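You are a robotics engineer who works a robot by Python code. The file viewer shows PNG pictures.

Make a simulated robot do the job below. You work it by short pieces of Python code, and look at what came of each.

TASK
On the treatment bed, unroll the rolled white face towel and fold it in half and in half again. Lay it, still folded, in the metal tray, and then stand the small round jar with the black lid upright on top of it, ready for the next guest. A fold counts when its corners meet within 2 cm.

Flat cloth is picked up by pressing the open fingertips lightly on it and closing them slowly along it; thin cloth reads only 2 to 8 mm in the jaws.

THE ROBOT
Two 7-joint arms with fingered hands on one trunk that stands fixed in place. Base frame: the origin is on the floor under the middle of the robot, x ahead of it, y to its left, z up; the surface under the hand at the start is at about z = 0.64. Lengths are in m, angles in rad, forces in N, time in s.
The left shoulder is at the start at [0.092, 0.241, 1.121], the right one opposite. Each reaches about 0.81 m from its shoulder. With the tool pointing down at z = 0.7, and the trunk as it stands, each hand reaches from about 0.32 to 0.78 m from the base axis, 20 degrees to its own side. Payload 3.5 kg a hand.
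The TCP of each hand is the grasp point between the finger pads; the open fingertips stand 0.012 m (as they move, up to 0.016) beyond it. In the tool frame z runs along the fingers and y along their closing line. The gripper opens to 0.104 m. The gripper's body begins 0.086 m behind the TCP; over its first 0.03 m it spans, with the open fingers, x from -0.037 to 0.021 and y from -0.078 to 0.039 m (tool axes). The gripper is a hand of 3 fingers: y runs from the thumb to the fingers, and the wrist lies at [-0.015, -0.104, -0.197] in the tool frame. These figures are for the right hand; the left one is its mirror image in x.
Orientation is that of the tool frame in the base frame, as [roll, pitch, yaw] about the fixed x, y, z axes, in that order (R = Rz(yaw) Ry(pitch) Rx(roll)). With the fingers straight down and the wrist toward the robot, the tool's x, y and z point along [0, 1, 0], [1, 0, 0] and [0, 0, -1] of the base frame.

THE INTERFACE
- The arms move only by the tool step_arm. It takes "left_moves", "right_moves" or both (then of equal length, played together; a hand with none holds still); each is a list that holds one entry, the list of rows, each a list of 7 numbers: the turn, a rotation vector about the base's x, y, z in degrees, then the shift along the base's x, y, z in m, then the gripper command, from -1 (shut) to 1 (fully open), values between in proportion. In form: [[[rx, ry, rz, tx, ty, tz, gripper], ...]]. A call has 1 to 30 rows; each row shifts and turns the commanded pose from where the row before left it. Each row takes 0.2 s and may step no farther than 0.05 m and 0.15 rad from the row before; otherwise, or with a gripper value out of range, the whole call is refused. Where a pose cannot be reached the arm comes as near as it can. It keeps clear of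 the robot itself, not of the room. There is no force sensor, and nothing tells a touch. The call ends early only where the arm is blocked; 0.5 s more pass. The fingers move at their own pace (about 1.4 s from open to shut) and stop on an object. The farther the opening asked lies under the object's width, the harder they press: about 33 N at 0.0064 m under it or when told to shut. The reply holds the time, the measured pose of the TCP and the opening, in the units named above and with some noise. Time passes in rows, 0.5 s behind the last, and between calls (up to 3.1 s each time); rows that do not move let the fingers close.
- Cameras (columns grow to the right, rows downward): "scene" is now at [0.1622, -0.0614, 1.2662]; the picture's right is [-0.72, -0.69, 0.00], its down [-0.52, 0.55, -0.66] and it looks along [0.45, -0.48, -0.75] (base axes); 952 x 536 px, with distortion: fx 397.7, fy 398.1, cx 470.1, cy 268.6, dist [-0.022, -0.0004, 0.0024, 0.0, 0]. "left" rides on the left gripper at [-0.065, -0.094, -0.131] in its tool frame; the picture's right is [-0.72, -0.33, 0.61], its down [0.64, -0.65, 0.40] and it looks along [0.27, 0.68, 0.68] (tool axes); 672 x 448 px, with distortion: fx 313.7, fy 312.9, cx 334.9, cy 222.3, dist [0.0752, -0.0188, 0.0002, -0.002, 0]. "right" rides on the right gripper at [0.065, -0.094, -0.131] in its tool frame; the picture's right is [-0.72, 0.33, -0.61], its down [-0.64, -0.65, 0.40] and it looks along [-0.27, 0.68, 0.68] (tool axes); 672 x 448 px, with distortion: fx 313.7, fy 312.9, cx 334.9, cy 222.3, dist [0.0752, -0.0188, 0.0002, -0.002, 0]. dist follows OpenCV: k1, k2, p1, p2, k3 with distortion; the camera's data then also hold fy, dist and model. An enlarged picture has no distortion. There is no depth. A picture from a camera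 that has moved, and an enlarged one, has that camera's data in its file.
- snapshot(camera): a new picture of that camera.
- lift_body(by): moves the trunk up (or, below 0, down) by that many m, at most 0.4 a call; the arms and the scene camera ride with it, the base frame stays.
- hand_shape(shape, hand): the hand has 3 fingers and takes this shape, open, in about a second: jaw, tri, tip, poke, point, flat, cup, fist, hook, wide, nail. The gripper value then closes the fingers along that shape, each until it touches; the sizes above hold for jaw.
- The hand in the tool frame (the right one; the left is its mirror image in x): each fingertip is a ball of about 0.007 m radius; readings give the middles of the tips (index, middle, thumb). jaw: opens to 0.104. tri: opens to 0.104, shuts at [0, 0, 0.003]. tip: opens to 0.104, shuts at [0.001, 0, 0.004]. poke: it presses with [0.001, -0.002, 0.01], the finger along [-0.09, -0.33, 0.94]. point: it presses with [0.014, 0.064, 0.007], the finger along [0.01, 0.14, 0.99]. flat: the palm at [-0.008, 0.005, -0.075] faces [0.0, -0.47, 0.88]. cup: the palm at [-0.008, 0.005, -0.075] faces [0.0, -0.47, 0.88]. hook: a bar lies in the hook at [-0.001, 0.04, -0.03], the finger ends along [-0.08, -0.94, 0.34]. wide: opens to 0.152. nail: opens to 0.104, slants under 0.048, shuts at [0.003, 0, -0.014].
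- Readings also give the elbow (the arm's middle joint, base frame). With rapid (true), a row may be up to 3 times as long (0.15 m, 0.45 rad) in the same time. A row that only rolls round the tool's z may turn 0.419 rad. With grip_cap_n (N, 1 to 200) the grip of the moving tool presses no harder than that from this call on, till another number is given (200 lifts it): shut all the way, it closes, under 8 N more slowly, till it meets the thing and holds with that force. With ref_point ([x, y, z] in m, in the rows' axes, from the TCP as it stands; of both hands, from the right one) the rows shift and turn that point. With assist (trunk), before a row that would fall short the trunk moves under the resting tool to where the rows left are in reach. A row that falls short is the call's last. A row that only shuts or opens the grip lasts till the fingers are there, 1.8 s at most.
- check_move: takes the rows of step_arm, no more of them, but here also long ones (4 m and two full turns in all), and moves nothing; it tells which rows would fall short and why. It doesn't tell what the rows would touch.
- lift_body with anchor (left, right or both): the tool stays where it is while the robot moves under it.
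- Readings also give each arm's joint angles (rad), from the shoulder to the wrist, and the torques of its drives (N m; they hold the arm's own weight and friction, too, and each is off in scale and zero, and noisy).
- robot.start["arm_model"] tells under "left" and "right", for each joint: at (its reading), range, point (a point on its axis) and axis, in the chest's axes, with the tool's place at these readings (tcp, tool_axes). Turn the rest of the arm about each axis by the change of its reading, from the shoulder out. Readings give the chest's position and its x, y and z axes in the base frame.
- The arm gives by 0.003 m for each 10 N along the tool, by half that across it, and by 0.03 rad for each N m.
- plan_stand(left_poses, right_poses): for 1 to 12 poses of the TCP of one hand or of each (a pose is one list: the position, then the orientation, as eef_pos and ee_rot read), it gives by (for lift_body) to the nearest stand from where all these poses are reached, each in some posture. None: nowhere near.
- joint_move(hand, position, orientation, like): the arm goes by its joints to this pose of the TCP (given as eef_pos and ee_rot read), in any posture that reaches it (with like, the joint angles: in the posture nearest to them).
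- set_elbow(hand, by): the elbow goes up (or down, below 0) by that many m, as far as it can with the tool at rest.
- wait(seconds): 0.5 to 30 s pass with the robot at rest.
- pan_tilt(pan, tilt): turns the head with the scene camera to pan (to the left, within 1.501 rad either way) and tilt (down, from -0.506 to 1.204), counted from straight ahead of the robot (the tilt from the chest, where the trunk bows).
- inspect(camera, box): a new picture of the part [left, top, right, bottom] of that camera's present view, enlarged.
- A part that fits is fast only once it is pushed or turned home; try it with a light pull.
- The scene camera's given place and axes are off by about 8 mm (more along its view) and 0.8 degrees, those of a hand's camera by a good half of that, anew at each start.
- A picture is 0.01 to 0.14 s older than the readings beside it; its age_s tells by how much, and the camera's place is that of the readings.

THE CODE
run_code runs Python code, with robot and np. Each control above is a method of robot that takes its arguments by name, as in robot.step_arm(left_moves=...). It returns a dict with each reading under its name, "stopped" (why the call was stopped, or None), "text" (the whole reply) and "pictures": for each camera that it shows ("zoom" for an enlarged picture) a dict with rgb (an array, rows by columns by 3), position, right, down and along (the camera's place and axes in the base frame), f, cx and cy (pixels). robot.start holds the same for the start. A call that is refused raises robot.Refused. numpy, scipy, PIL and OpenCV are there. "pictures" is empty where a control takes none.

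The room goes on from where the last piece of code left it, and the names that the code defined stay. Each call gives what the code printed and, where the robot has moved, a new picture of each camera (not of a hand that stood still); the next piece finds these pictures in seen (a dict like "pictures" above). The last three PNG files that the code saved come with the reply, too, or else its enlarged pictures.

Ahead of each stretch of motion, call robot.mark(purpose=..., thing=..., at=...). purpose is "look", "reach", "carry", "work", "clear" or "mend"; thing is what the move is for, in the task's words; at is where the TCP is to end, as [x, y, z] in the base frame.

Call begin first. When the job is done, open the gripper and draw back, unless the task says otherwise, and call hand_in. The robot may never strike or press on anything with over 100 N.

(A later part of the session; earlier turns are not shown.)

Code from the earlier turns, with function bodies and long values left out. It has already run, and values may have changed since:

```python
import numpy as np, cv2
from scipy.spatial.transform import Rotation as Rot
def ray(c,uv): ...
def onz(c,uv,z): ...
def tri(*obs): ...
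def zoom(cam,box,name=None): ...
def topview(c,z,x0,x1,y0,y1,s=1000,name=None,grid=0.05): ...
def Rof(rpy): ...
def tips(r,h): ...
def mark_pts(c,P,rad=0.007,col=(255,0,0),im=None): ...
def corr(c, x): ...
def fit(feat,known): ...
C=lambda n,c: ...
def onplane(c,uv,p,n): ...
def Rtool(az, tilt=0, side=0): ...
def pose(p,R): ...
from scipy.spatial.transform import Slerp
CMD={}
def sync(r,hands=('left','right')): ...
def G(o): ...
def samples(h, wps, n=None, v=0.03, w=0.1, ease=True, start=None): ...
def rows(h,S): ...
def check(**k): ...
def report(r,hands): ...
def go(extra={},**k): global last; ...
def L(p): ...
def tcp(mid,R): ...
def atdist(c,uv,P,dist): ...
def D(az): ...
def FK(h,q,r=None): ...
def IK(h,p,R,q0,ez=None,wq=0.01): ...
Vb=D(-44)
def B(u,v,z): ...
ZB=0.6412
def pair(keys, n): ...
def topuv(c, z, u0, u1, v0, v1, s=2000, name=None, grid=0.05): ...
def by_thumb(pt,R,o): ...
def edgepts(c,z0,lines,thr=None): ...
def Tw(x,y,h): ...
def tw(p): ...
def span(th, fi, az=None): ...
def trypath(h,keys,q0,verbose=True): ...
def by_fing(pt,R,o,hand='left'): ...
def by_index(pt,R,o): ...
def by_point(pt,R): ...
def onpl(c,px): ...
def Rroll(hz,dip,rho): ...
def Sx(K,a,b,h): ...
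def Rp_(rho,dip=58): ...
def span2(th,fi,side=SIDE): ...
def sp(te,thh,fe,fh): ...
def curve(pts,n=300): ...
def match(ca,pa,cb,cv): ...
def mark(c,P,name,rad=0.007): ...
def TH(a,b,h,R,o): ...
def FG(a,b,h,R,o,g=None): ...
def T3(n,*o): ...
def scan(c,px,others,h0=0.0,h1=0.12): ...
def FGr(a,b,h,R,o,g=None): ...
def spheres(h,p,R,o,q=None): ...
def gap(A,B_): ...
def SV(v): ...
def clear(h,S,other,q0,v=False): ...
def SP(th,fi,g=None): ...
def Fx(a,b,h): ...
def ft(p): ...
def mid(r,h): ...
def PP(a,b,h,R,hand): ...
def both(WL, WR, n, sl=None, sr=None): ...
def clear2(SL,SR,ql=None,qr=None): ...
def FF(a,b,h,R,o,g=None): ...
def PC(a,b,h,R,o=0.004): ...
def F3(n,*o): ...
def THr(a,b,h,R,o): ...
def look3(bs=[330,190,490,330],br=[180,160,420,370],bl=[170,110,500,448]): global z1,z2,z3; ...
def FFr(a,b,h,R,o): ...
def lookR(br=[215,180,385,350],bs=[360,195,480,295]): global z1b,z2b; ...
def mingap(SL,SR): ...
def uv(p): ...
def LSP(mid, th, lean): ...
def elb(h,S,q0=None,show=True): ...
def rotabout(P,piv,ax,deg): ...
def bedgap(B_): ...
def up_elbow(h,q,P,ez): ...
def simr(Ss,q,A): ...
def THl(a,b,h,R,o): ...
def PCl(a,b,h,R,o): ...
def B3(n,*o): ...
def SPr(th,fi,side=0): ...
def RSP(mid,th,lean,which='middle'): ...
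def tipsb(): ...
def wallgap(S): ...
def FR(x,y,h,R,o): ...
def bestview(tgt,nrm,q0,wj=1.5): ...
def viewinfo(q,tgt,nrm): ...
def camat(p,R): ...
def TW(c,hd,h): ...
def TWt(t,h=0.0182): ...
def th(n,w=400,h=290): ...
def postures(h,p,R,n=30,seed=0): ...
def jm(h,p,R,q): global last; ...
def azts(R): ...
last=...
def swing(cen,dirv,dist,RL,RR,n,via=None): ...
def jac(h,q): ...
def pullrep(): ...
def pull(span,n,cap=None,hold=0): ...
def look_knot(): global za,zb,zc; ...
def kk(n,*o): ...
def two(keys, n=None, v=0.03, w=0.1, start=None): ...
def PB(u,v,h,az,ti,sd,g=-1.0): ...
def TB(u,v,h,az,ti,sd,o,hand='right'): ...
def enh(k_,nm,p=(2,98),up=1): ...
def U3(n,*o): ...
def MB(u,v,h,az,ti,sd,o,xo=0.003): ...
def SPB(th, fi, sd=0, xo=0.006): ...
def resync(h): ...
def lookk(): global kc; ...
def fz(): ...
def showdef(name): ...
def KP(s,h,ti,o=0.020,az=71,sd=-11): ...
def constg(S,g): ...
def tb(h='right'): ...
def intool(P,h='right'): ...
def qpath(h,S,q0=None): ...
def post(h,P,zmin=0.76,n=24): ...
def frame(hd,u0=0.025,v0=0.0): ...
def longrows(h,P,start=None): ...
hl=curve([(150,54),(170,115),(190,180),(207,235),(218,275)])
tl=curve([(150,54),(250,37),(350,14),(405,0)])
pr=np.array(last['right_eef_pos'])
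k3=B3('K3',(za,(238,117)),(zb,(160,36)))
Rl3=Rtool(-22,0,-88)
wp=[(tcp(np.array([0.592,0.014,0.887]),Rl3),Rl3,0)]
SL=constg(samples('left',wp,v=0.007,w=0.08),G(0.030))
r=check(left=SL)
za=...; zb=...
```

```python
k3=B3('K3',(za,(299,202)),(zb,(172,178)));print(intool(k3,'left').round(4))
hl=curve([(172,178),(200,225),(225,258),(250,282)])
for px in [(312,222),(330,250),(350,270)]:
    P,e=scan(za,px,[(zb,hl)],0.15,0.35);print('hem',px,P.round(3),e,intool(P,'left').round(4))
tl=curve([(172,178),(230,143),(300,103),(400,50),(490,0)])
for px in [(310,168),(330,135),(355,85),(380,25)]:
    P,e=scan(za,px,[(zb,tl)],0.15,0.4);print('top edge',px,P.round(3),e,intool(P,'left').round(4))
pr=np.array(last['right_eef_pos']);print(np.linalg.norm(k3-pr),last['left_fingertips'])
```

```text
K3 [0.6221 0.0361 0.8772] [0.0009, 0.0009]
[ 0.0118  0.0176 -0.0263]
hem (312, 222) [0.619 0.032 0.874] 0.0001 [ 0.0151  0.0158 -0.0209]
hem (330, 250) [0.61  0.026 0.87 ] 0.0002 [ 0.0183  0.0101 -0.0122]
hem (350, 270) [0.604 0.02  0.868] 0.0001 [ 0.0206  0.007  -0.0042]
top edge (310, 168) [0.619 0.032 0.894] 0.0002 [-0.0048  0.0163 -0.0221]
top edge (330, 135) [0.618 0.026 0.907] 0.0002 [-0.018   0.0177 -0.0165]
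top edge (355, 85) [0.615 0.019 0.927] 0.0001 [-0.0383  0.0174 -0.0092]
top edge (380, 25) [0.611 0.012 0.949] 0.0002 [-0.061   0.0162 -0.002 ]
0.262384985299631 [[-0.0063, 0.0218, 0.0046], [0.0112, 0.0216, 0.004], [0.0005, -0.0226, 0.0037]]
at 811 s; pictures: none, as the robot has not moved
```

```python
Rn=Rof(last['left_ee_rot']);pn=np.array(last['left_eef_pos'])
Mt=pn+Rn@np.array([0.000,0.009,-0.0085])
off=pn-CMD['left'][0]
Rl4=Rtool(-30,0,-84)
Pg=(tcp(Mt,Rl4)-off*0.7,Rl4,0)
SL=constg(samples('left',[Pg],n=4),G(0.020));SL+=[(Pg[0],Rl4,-1.0)]*2
robot.mark(purpose='mend',thing='white face towel: second corner',at=[float(x) for x in Pg[0]])
go(left=SL,extra=dict(grip_cap_n=7))
print(tips(last,'left').round(3),last['left_fingertips'])
za=C('scene',zoom('scene',[425,235,505,305],'z1.png'))
zb=C('left',zoom('left',[270,210,400,340],'z2.png'))
```

```text
left pos [0.6069 0.0244 0.8888] err mm [-0.4 -0.6  0.7] rot err [ 0.2  0.1 -0.1] open 0.0 
   q [1.152, 0.401, -0.623, 1.267, 2.058, -1.073, 0.271] tau [13.15, 1.48, 5.37, 3.65, 0.92, 0.34, -0.35] elbow [0.3556, 0.3444, 0.8492]
t 813.5 stopped None chest [0.1122, 0.0009, 1.0287] []
[[0.607 0.018 0.894]
 [0.608 0.019 0.877]
 [0.595 0.026 0.888]] [[-0.0061, 0.0035, 0.0048], [0.0116, 0.0038, 0.0048], [0.0004, -0.011, 0.0043]]
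at 815 s; pictures: scene, left, z1.png, z2.png
```

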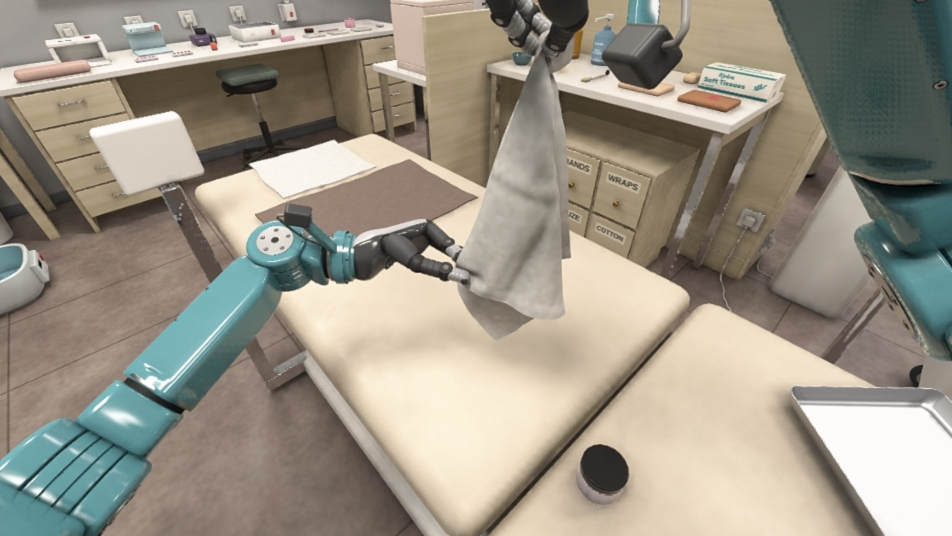

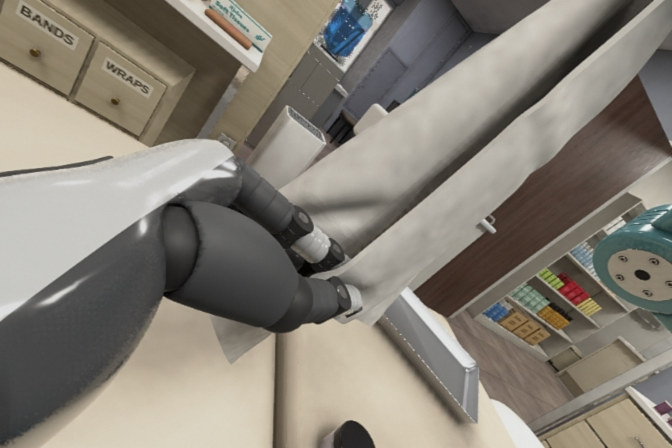

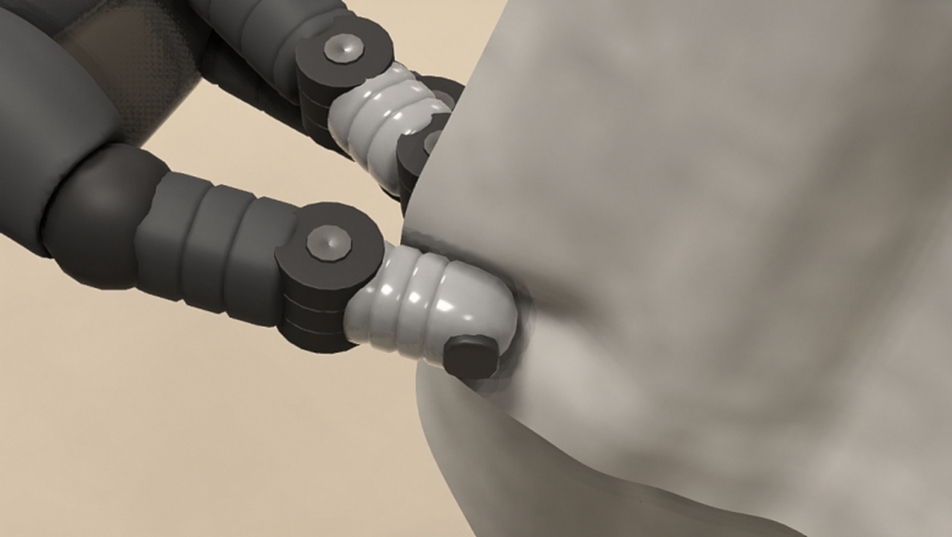

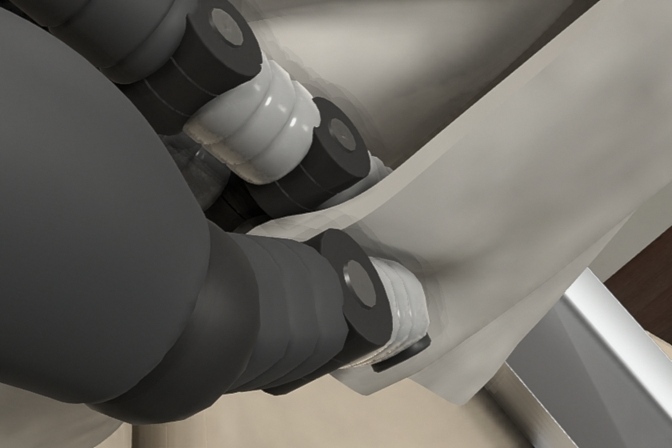

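```python
def swing2(PL,PR,n,bump=0.0,mid=None):
    pl,Rl0,gl=CMD['left'];pr,Rr0,gr=CMD['right'];d0=pl-pr;l0=np.linalg.norm(d0);d0=d0/l0
    d1=PL[0]-PR[0];l1=np.linalg.norm(d1);d1=d1/l1;cen=(PL[0]+PR[0])/2
    uu=np.linspace(0,1,2001);sp=np.minimum(1,np.minimum(uu,1-uu)/0.25+0.05);cc=np.r_[0,np.cumsum((sp[1:]+sp[:-1])/2)];T_=np.interp(np.arange(1,n+1)/n,uu,cc/cc[-1]).clip(0,1)
    az0=np.arctan2(d0[1],d0[0]);az1=np.arctan2(d1[1],d1[0]);e0=np.arcsin(d0[2]);e1=np.arcsin(d1[2])
    sl=Slerp([0,1],Rot.from_matrix([Rl0,PL[1]]));sr=Slerp([0,1],Rot.from_matrix([Rr0,PR[1]]));SL=[];SR=[]
    for t in T_:
        az=az0+(az1-az0)*t;e=e0+(e1-e0)*(1-(1-t)**1.4);l=l0+(l1-l0)*min(1,3*t)
        c=(pl+pr)/2*(1-t)+cen*t+np.array([0,0,bump*4*t*(1-t)]);d=l*np.array([np.cos(e)*np.cos(az),np.cos(e)*np.sin(az),np.sin(e)])
        SL.append((c+d/2,sl(t).as_matrix(),gl));SR.append((c-d/2,sr(t).as_matrix(),gr))
    return SL,SR
for stR,stL in [((-26,-15,30),(-40,10,-22)),((-18,-12,36),(-38,12,-30))]:
    PL=PB(0.309,-0.008,0.325,*stL);PR=PB(0.072,-0.008,0.288,*stR)
    SL,SR=swing2(PL,PR,22,bump=0.02)
    print('left min z',min(s[0][2] for s in SL))
    Q,er,ez=qpath('right',SR);print('R',Q[::4].round(2),Q[-1].round(2),er,ez)
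    Q,er,ez=qpath('left',SL);print('L',Q[-1].round(2),er,ez);mingap(SL,SR)
    PLs=SL[2::3]+[SL[-1],PB(0.310,-0.015,0.27,*stL),PB(0.310,0.08,0.19,-42,15,-12),PB(0.310,0.18,0.11,-42,22,-8),PB(0.312,0.09,0.08,-44,25,-10),PB(0.314,0.0,0.02,-46,35,-10)]
    PRs=SR[2::3]+[SR[-1],PB(0.070,-0.015,0.235,*stR),PB(0.068,0.08,0.155,-28,-5,22),PB(0.066,0.17,0.085,-32,0,12),PB(0.066,0.09,0.07,-28,15,12),PB(0.066,0.01,0.02,-26,30,10)]
    r=robot.check_move(left_moves=[longrows('left',PLs)],right_moves=[longrows('right',PRs)]);print(r['text'][:330])
```

```text
left min z 0.8889281287072244
R [[ 1.91  0.22 -0.78  1.8   0.69 -1.72 -0.05]
 [ 1.88  0.19 -0.73  1.84  0.66 -1.86  0.19]
 [ 1.89  0.24 -0.82  1.94  0.78 -2.    0.77]
 [ 1.95  0.28 -1.01  2.06  1.01 -2.    1.49]
 [ 1.86  0.21 -1.1   2.13  1.07 -2.    2.1 ]
 [ 1.76  0.13 -1.12  2.16  1.04 -2.    2.41]] [ 1.75  0.13 -1.12  2.16  1.03 -2.    2.43] 2.000732923397222e-06 0.9930933854267437
L [ 1.54  0.83 -0.64  1.46  1.73 -1.44 -0.06] 2.8775288319220966e-07 0.8484610576446057
gap 0.204 jar 0.262
every row is in reach
left fingertips at the last pose, as now bent (base frame): [[0.622, 0.222, 0.661], [0.635, 0.233, 0.657], [0.618, 0.234, 0.651]]
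right fingertips at the last pose, as now bent (base frame): [[0.467, 0.045, 0.661], [0.459, 0.03, 0.658], [0.453, 0.045, 0.654]]
left min z 0.8889281287072244
R [[ 1.91  0.22 -0.77  1.8   0.69 -1.71 -0.05]
 [ 1.87  0.2  -0.72  1.84  0.68 -1.84  0.17]
 [ 1.82  0.21 -0.72  1.97  0.74 -2.    0.68]
 [ 1.81  0.28 -0.87  2.11  0.92 -2.    1.35]
 [ 1.69  0.22 -0.97  2.22  0.92 -2.    1.93]
 [ 1.58  0.15 -1.01  2.26  0.84 -2.    2.22]] [ 1.57  0.14 -1.02  2.26  0.84 -2.    2.23] 1.8939440639845257e-06 0.9426820328589003
L [ 1.49  0.82 -0.59  1.41  1.81 -1.42 -0.06] 2.907823906430395e-07 0.8483112527834568
gap 0.206 jar 0.221
every row is in reach
left fingertips at the last pose, as now bent (base frame): [[0.622, 0.222, 0.661], [0.635, 0.233, 0.657], [0.618, 0.234, 0.651]]
right fingertips at the last pose, as now bent (base frame): [[0.467, 0.045, 0.661], [0.459, 0.03, 0.658], [0.453, 0.045, 0.654]]
at 823 s; pictures: scene
```

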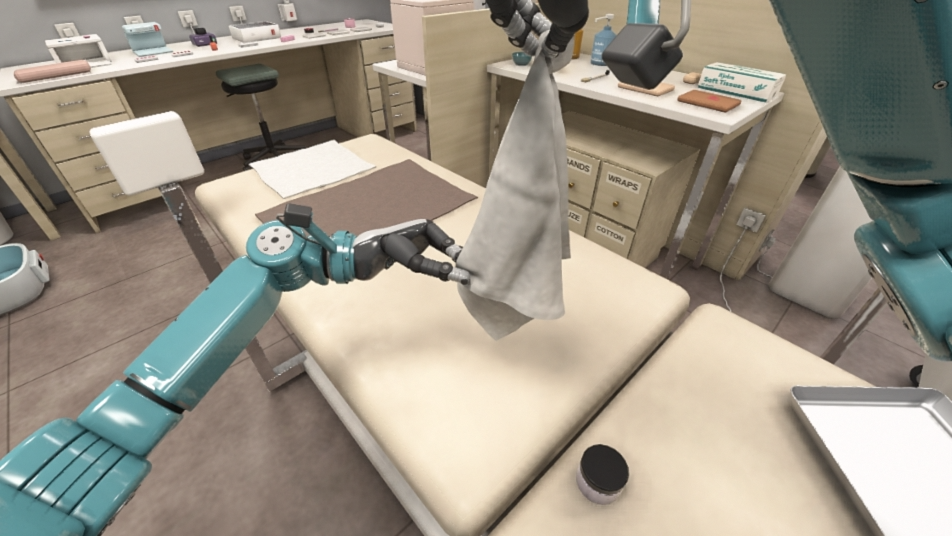

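```python
stR,stL=(-18,-14,36),(-38,10,-26)
PL=PB(0.309,-0.006,0.325,*stL);PR=PB(0.072,-0.006,0.290,*stR)
SL,SR=swing2(PL,PR,22,bump=0.02)
r=check(left=SL,right=SR)
if 'every row' in r['text']:
    robot.mark(purpose='work',thing='white face towel: spread it for the first fold',at=[float(x) for x in PR[0]])
    go(left=SL,right=SR)
    print(last['right_fingertips'],last['left_fingertips'])
```

```text
every row is in reach
left fingertips at the last pose, as now bent (base frame): [[0.614, 0.222, 0.966], [0.625, 0.234, 0.957], [0.606, 0.235, 0.961]]
right fingertips at the last pose, as now bent (base frame): [[0.459, 0.063, 0.928], [0.451, 0.05, 0.92], [0.443, 0.062, 0.93]]
left pos [0.6172 0.2299 0.9666] err mm [1.9 0.5 0.4] rot err [-0.   0.1  0.1] open 0.0 
   q [1.538, 0.824, -0.641, 1.424, 1.758, -1.428, -0.031] tau [12.1, 3.06, 6.45, 1.68, 0.66, 0.69, -0.28] elbow [0.3437, 0.4503, 0.969]
right pos [0.4491 0.0581 0.9294] err mm [-1.6 -0.9 -1.8] rot err [-0.1 -0.1 -0.3] open 0.0035 
   q [1.815, 0.269, -1.204, 2.25, 1.038, -1.756, 2.416] tau [11.37, -0.04, 5.55, -0.09, -0.64, 0.2, 0.01] elbow [0.4273, -0.2942, 1.011]
t 830.6 stopped None chest [0.1122, 0.001, 1.0286] []
[[0.006, 0.0073, 0.0028], [-0.0114, 0.0072, 0.0034], [-0.0014, -0.0064, 0.0029]] [[-0.0065, 0.0016, 0.0034], [0.0122, 0.0023, 0.0053], [-0.0004, -0.0119, 0.0037]]
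at 831 s; pictures: scene, right, left
```

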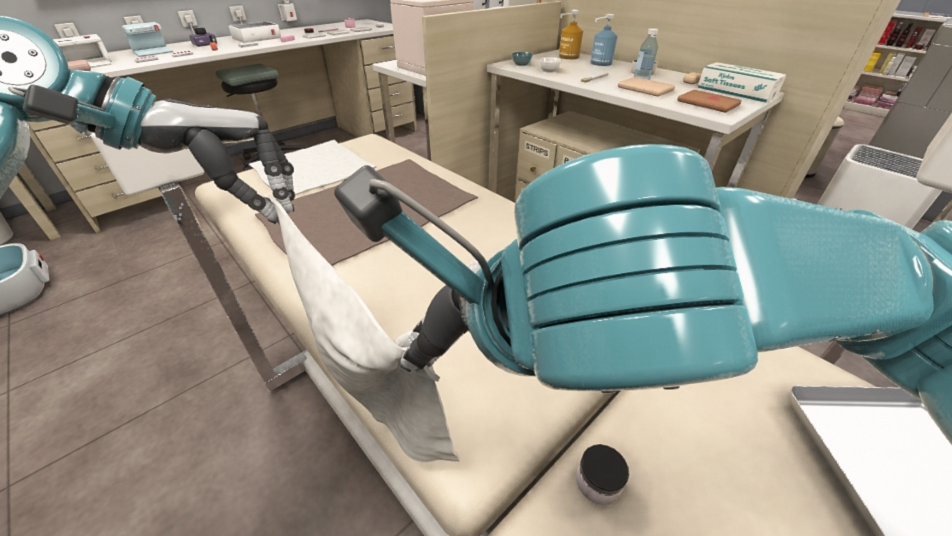

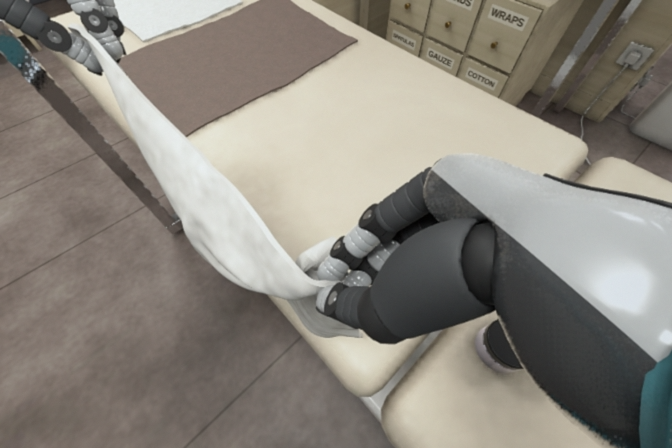

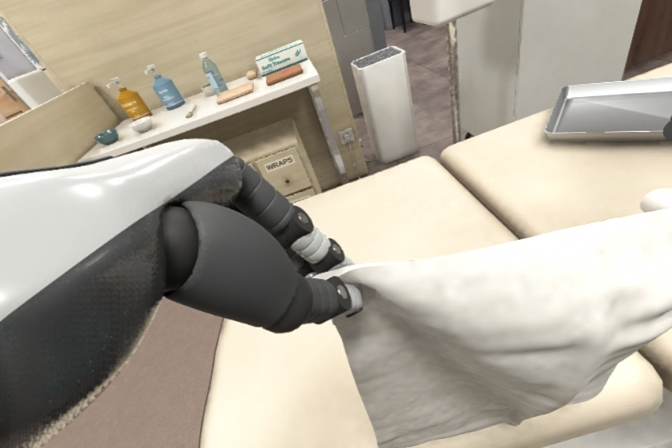

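```python
za=C('scene',zoom('scene',[250,180,500,490],'z1.png'))
zb=C('right',zoom('right',[150,130,400,370],'z2.png'))
zc=C('scene',zoom('scene',[370,320,470,400],'z3.png'))
for h in (0.0,0.02,0.04,0.06): print(h,uv(onz(C('scene',seen['scene']),(458,459),ZB+h)).round(3))
```

```text
0.0 [0.087 0.049 0.   ]
0.02 [0.079 0.043 0.02 ]
0.04 [0.072 0.036 0.04 ]
0.06 [0.065 0.03  0.06 ]
at 833 s; pictures: z1.png, z2.png, z3.png
```

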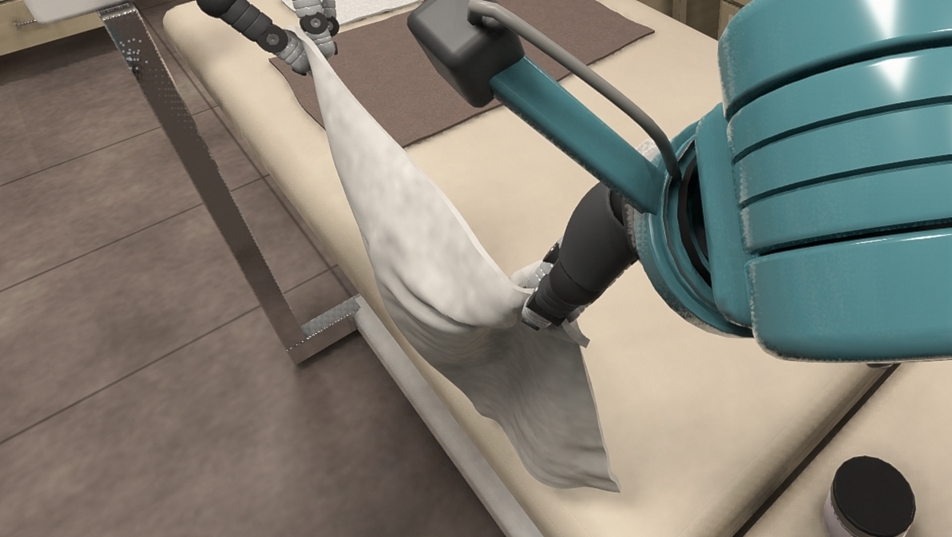

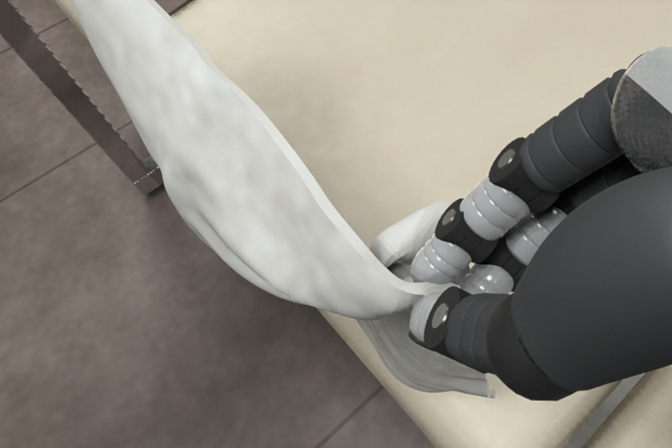

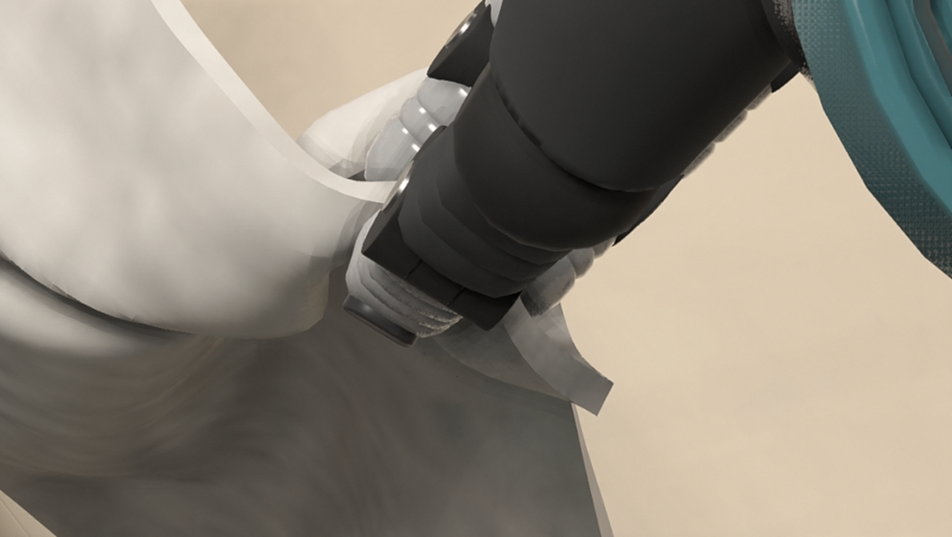

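```python
U3('K2',(za,(620,492)),(zb,(493,399)))
U3('hem',(za,(535,478)),(zb,(420,390)))
P=U3('K4 tip',(zc,(603,398)),(C('right',seen['right']),(368,338)))
print(uv(np.array(last['right_eef_pos'])),uv(np.array(last['left_eef_pos'])))
for v0 in (-0.045,-0.06):
  for stR in [(-18,-14,36),(-22,-22,28),(-25,-28,22)]:
    PLs=[PB(0.314,v0,0.31,-40,0,-22),PB(0.314,v0,0.255,-42,0,-16),PB(0.314,0.06,0.16,-42,10,-12)]
    PRs=[PB(0.068,v0,0.28,*stR),PB(0.068,v0,0.225,*stR),PB(0.068,0.06,0.135,-28,-10,18)]
    r=robot.check_move(left_moves=[longrows('left',PLs)],right_moves=[longrows('right',PRs)]);print(v0,stR,r['text'].split('\n')[0][:250])
    Q,er,ez=qpath('right',samples('right',PRs,v=0.03));print('    ',Q.min(0).round(2),Q.max(0).round(2),'%.4f'%er, (PRs[1][0]+PRs[1][1]@[-0.015,-0.104,-0.197]).round(3))
```

```text
K2 [0.0616 0.027  0.0525] [0.0002, 0.0002]
hem [ 0.0954 -0.0122  0.0835] [0.0057, 0.0057]
K4 tip [ 0.0385 -0.0099  0.2862] [0.0024, 0.0024]
[ 0.0703 -0.0066  0.2882] [ 0.3106 -0.005   0.3254]
-0.045 (-18, -14, 36) every row is in reach
     [ 1.7   0.17 -1.57  2.07  0.83 -1.81  2.33] [ 1.82  0.3  -1.21  2.3   1.04 -1.7   2.55] 0.0000 [ 0.319 -0.019  1.037]
-0.045 (-22, -22, 28) every row is in reach
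     [ 1.7   0.12 -1.57  2.07  0.85 -1.84  2.34] [ 1.83  0.3  -1.19  2.23  1.2  -1.7   2.5 ] 0.0000 [ 0.349 -0.002  1.06 ]
-0.045 (-25, -28, 22) every row is in reach
     [ 1.7   0.1  -1.57  2.    0.85 -1.86  2.33] [ 1.84  0.3  -1.16  2.23  1.33 -1.7   2.46] 0.0000 [0.375 0.007 1.071]
-0.06 (-18, -14, 36) every row is in reach
     [ 1.71  0.11 -1.58  2.07  0.83 -1.83  2.34] [ 1.83  0.3  -1.21  2.29  1.04 -1.69  2.6 ] 0.0000 [ 0.308 -0.008  1.037]
-0.06 (-22, -22, 28) every row is in reach
     [ 1.71  0.08 -1.58  2.07  0.86 -1.85  2.34] [ 1.84  0.3  -1.2   2.23  1.21 -1.69  2.54] 0.0000 [0.338 0.008 1.06 ]
-0.06 (-25, -28, 22) every row is in reach
     [ 1.71  0.06 -1.58  2.01  0.86 -1.86  2.34] [ 1.84  0.3  -1.17  2.23  1.32 -1.7   2.5 ] 0.0000 [0.364 0.018 1.071]
at 833 s; pictures: scene
```

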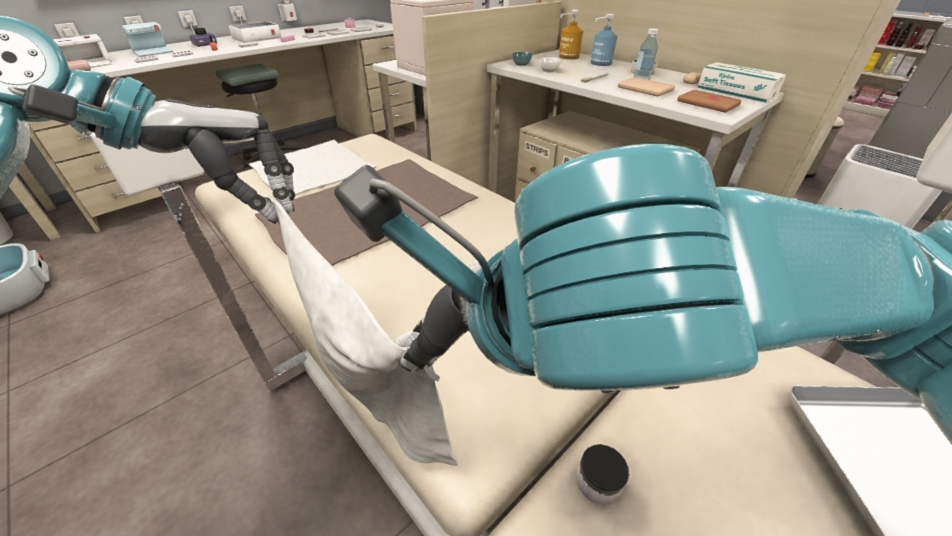

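```python
keys=[(PB(0.312,-0.045,0.315,-40,2,-20),PB(0.069,-0.048,0.278,-23,-22,26)),
      (PB(0.313,-0.052,0.268,-42,0,-14),PB(0.068,-0.054,0.226,-26,-26,20))]
SL,SR=two(keys,v=0.011,w=0.08);print(len(SL));r=check(left=SL,right=SR)
if 'every row' in r['text']:
    robot.mark(purpose='work',thing='white face towel: first fold',at=[float(x) for x in SR[-1][0]])
    go(left=SL,right=SR)
    za=C('scene',zoom('scene',[200,200,500,536],'z1.png'))
```

```text
11
every row is in reach
left fingertips at the last pose, as now bent (base frame): [[0.583, 0.258, 0.907], [0.595, 0.271, 0.902], [0.577, 0.272, 0.906]]
right fingertips at the last pose, as now bent (base frame): [[0.42, 0.092, 0.862], [0.411, 0.079, 0.857], [0.406, 0.091, 0.866]]
left pos [0.5876 0.2645 0.9096] err mm [2.6 0.2 0.4] rot err [0.  0.1 0.2] open 0.0 
   q [1.487, 0.925, -0.709, 1.587, 1.644, -1.494, -0.082] tau [11.17, 3.75, 6.97, 1.34, 0.37, 0.71, -0.27] elbow [0.3208, 0.4703, 0.9647]
right pos [0.4117 0.0887 0.8662] err mm [-1.7 -0.7 -1. ] rot err [-0.1  0.1  0. ] open 0.0035 
   q [1.918, 0.11, -1.415, 2.035, 1.318, -1.658, 2.532] tau [11.35, -0.81, 5.99, -0.43, -0.28, 0.02, 0.0] elbow [0.4352, -0.2455, 1.0348]
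t 835.5 stopped None chest [0.1122, 0.0009, 1.0288] []
at 836 s; pictures: scene, right, left, z1.png
```

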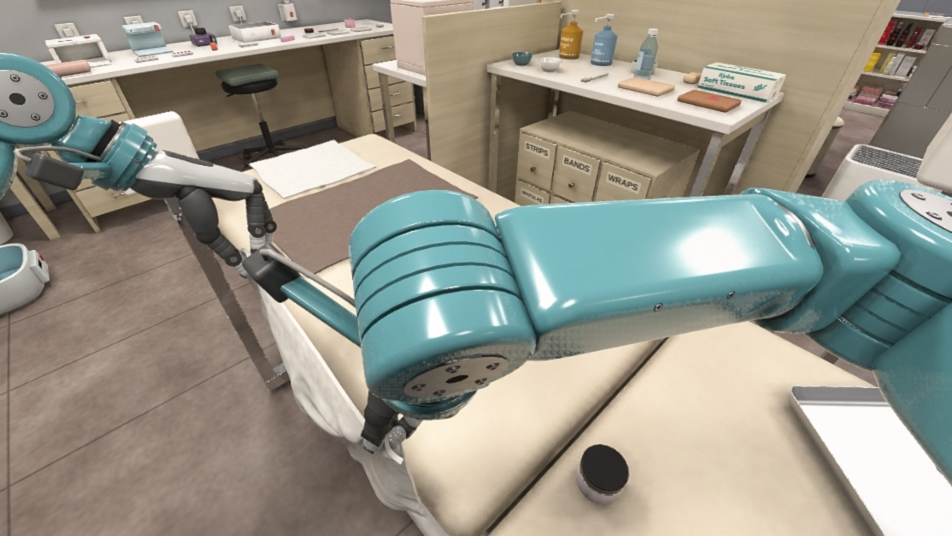

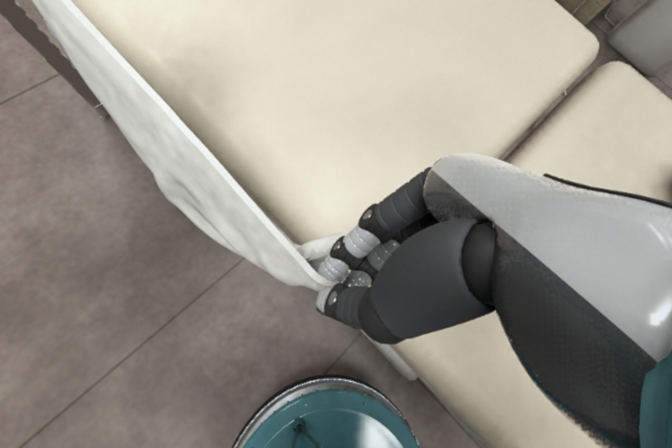

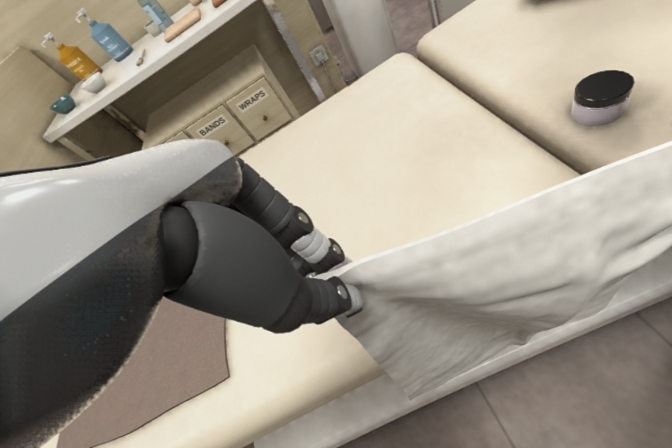

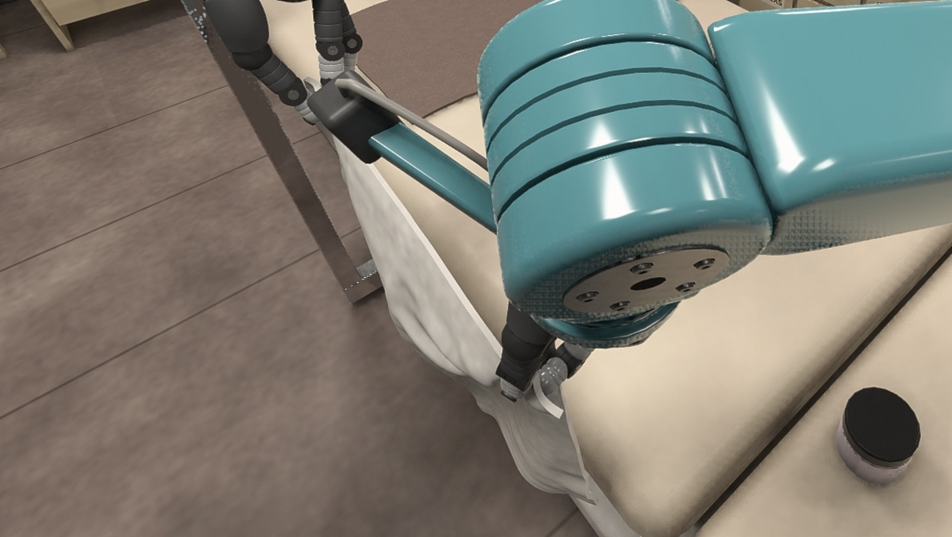

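```python
keys=[(PB(0.313,0.028,0.257,-42,4,-13),PB(0.068,0.028,0.213,-28,-22,17)),
      (PB(0.313,0.095,0.192,-42,10,-11),PB(0.067,0.088,0.154,-30,-15,13)),
      (PB(0.313,0.158,0.127,-42,16,-9),PB(0.066,0.143,0.097,-33,-8,8))]
SL,SR=two(keys,v=0.018,w=0.08);print(len(SL));r=check(left=SL,right=SR);elb('right',SR);elb('left',SL)
if 'every row' in r['text']:
    robot.mark(purpose='work',thing='white face towel: first fold',at=[float(x) for x in SR[-1][0]])
    go(left=SL,right=SR)
    za=C('scene',zoom('scene',[280,230,560,536],'z1.png'))
```

```text
19
every row is in reach
left fingertips at the last pose, as now bent (base frame): [[0.735, 0.112, 0.766], [0.747, 0.124, 0.762], [0.729, 0.125, 0.761]]
right fingertips at the last pose, as now bent (base frame): [[0.561, -0.048, 0.734], [0.552, -0.062, 0.731], [0.546, -0.046, 0.736]]
right elbow min z 0.995 end [ 0.423 -0.315  0.995] wrist min z 0.944 q [ 1.81  0.34 -1.75  1.84  0.95 -1.57  2.19] err 0.0000
left elbow min z 0.898 end [0.388 0.342 0.898] wrist min z 0.924 q [ 1.37  0.41 -0.82  1.05  1.39 -0.92 -0.44] err 0.0000
left pos [0.7376 0.1193 0.7683] err mm [1.5 0.9 0.1] rot err [ 0.1  0.3 -0.1] open 0.0 
   q [1.375, 0.408, -0.82, 1.038, 1.396, -0.925, -0.442] tau [15.39, 1.65, 5.59, 3.27, 0.39, 0.79, -0.25] elbow [0.3896, 0.341, 0.8989]
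right pos [ 0.553  -0.0493  0.7373] err mm [-0.7 -0.4 -0.9] rot err [0.1 0.  0.1] open 0.0035 
   q [1.81, 0.346, -1.74, 1.852, 0.948, -1.571, 2.194] tau [13.28, -0.5, 6.04, 0.52, -0.38, -0.27, 0.03] elbow [0.4231, -0.3178, 0.9937]
t 841.0 stopped None chest [0.1129, -0.0001, 1.0266] []
at 841 s; pictures: scene, right, left, z1.png
```

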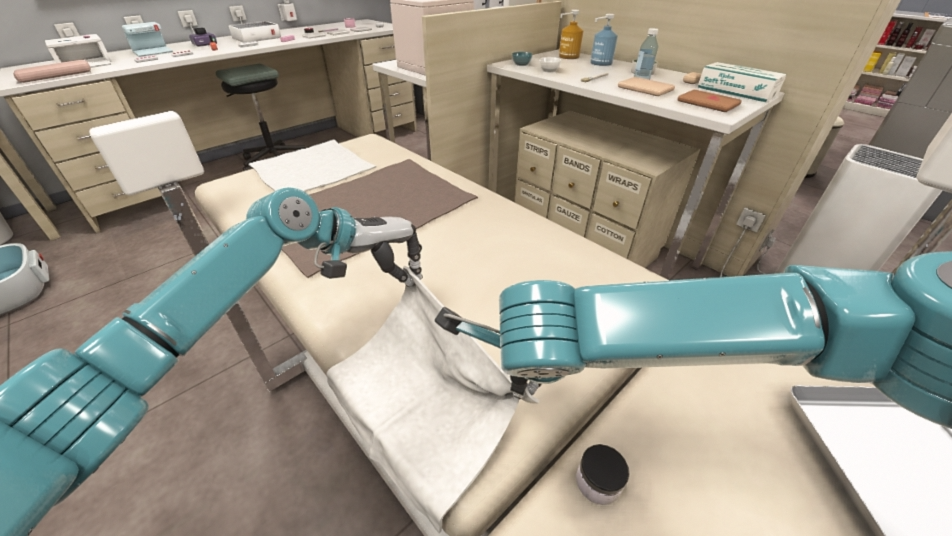

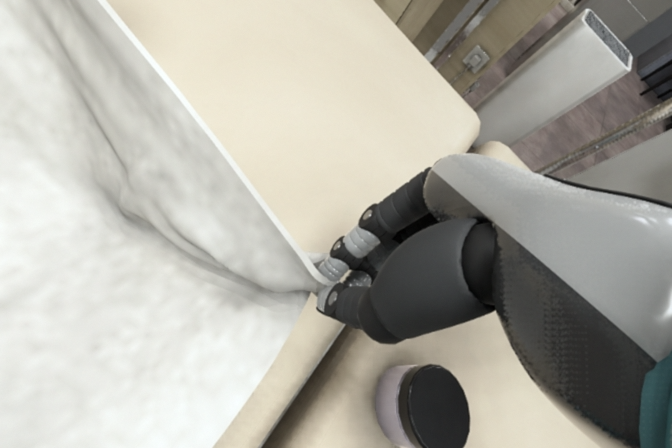

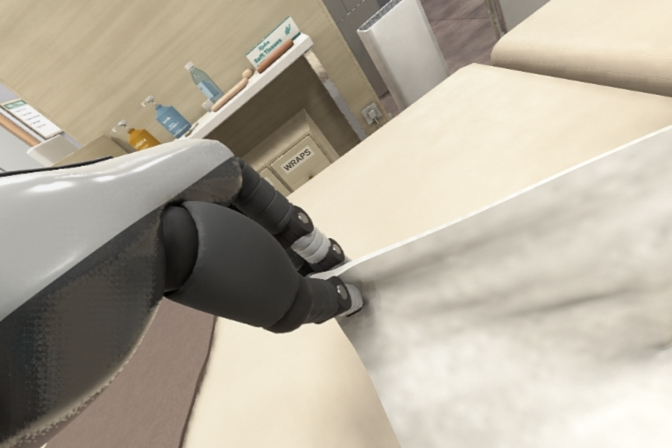

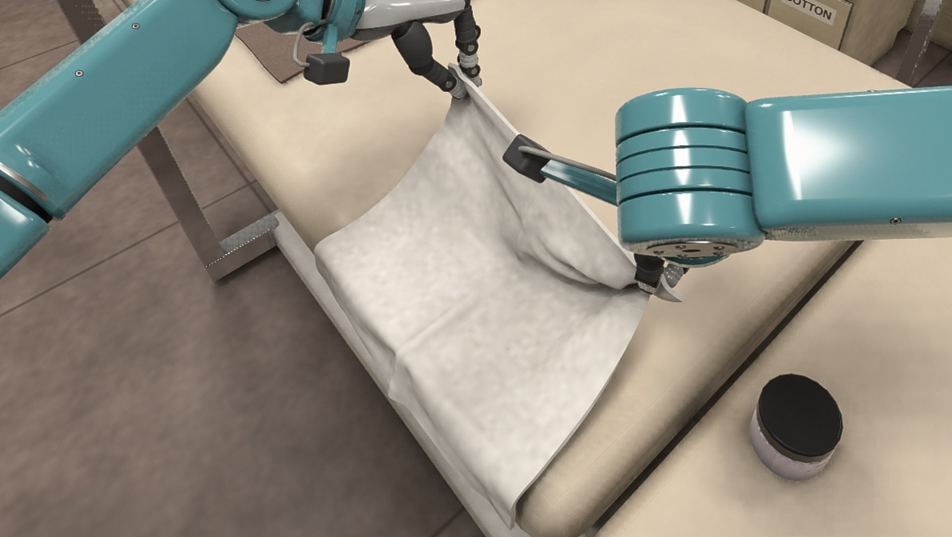

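```python
zd=C('scene',zoom('scene',[300,345,400,445],'z1.png'))
ze=C('scene',zoom('scene',[390,456,490,536],'z2.png'))
def onv(c,px,v):
    o=np.array(c['position']);d=ray(c,px);d=np.array(d).reshape(-1)[-3:]
    t=(v-(o-B(0,0,ZB))@Vb)/(d@Vb);return o+t*d
for px in [(512,530),(390,395),(318,265),(316,248),(517,500)]:
    print(px,[uv(onv(za,px,v)).round(3) for v in (-0.02,-0.03,-0.04)])
for px in [(540,470),(580,422),(610,380),(350,225),(400,185)]: print(px,uv(onz(za,px,ZB+0.005)).round(3))
```

```text
(512, 530) [array([ 0.047, -0.02 , -0.045]), array([ 0.03 , -0.03 ,  0.016]), array([ 0.014, -0.04 ,  0.077])]
(390, 395) [array([ 0.235, -0.02 , -0.119]), array([ 0.199, -0.03 , -0.051]), array([ 0.163, -0.04 ,  0.018])]
(318, 265) [array([ 0.322, -0.02 ,  0.001]), array([ 0.277, -0.03 ,  0.057]), array([ 0.232, -0.04 ,  0.113])]
(316, 248) [array([ 0.307, -0.02 ,  0.041]), array([ 0.264, -0.03 ,  0.093]), array([ 0.22 , -0.04 ,  0.145])]
(517, 500) [array([ 0.035, -0.02 ,  0.038]), array([ 0.02, -0.03,  0.09]), array([ 0.005, -0.04 ,  0.142])]
(540, 470) [0.048 0.011 0.005]
(580, 422) [0.052 0.056 0.005]
(610, 380) [0.059 0.096 0.005]
(350, 225) [0.339 0.024 0.005]
(400, 185) [0.349 0.087 0.005]
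at 841 s; pictures: z1.png, z2.png
```

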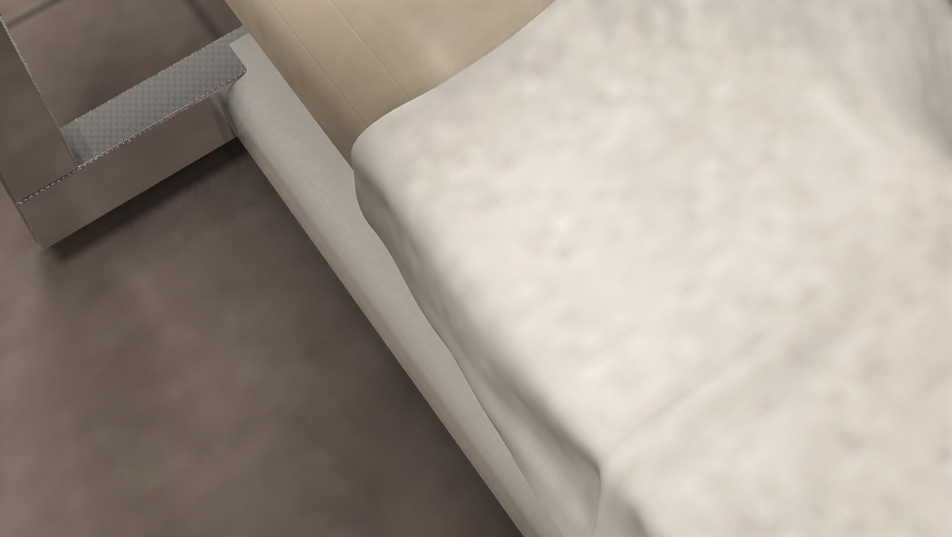

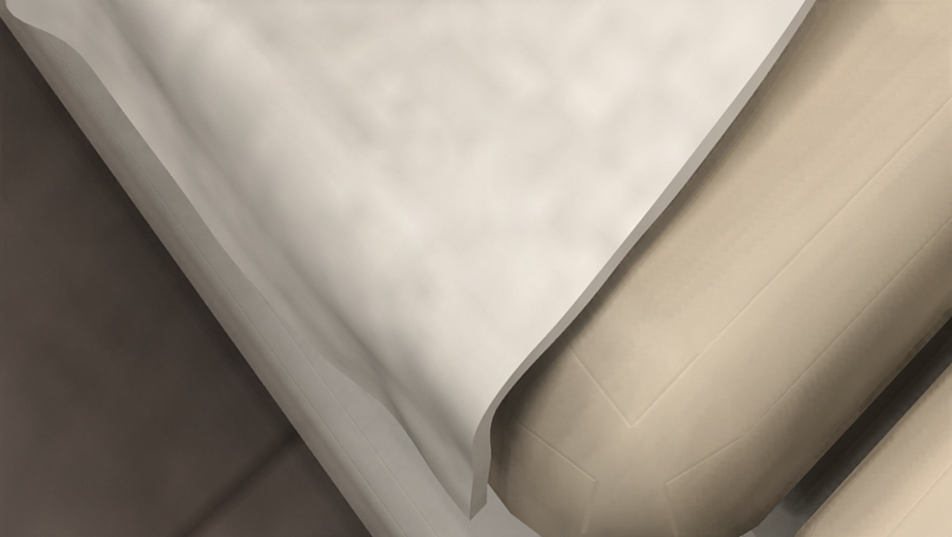

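```python
keys=[(PB(0.314,0.192,0.118,-42,20,-9),PB(0.067,0.172,0.090,-34,-6,6))]
SL,SR=two(keys,n=6);r=check(left=SL,right=SR)
if 'every row' in r['text']:
    robot.mark(purpose='work',thing='white face towel: first fold',at=[float(x) for x in SR[-1][0]])
    go(left=SL,right=SR)
    za=C('scene',zoom('scene',[280,230,560,536],'z1.png'))
    zd=C('scene',zoom('scene',[300,345,400,445],'z2.png'))
    ze=C('scene',zoom('scene',[390,456,490,536],'z3.png'))
```

```text
every row is in reach
left fingertips at the last pose, as now bent (base frame): [[0.761, 0.088, 0.758], [0.773, 0.101, 0.754], [0.755, 0.102, 0.752]]
right fingertips at the last pose, as now bent (base frame): [[0.583, -0.068, 0.727], [0.573, -0.082, 0.725], [0.568, -0.066, 0.728]]
left pos [0.7605 0.0957 0.7593] err mm [-0.7  0.2  0.1] rot err [-0.1  0.4 -0.1] open 0.0 
   q [1.393, 0.29, -0.78, 0.843, 1.447, -0.853, -0.611] tau [15.54, 1.7, 4.86, 3.83, 0.5, 0.76, -0.23] elbow [0.3993, 0.3096, 0.8977]
right pos [ 0.5736 -0.0695  0.729 ] err mm [-1.7 -1.2 -2.2] rot err [-0.3  0.  -0.2] open 0.0035 
   q [1.82, 0.349, -1.78, 1.778, 0.939, -1.552, 2.145] tau [13.39, -0.91, 5.91, 0.01, -0.46, -0.18, -0.03] elbow [0.4254, -0.3173, 0.9967]
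t 842.9 stopped None chest [0.1122, -0.0003, 1.0267] []
at 843 s; pictures: scene, right, left, z1.png, z2.png, z3.png
```

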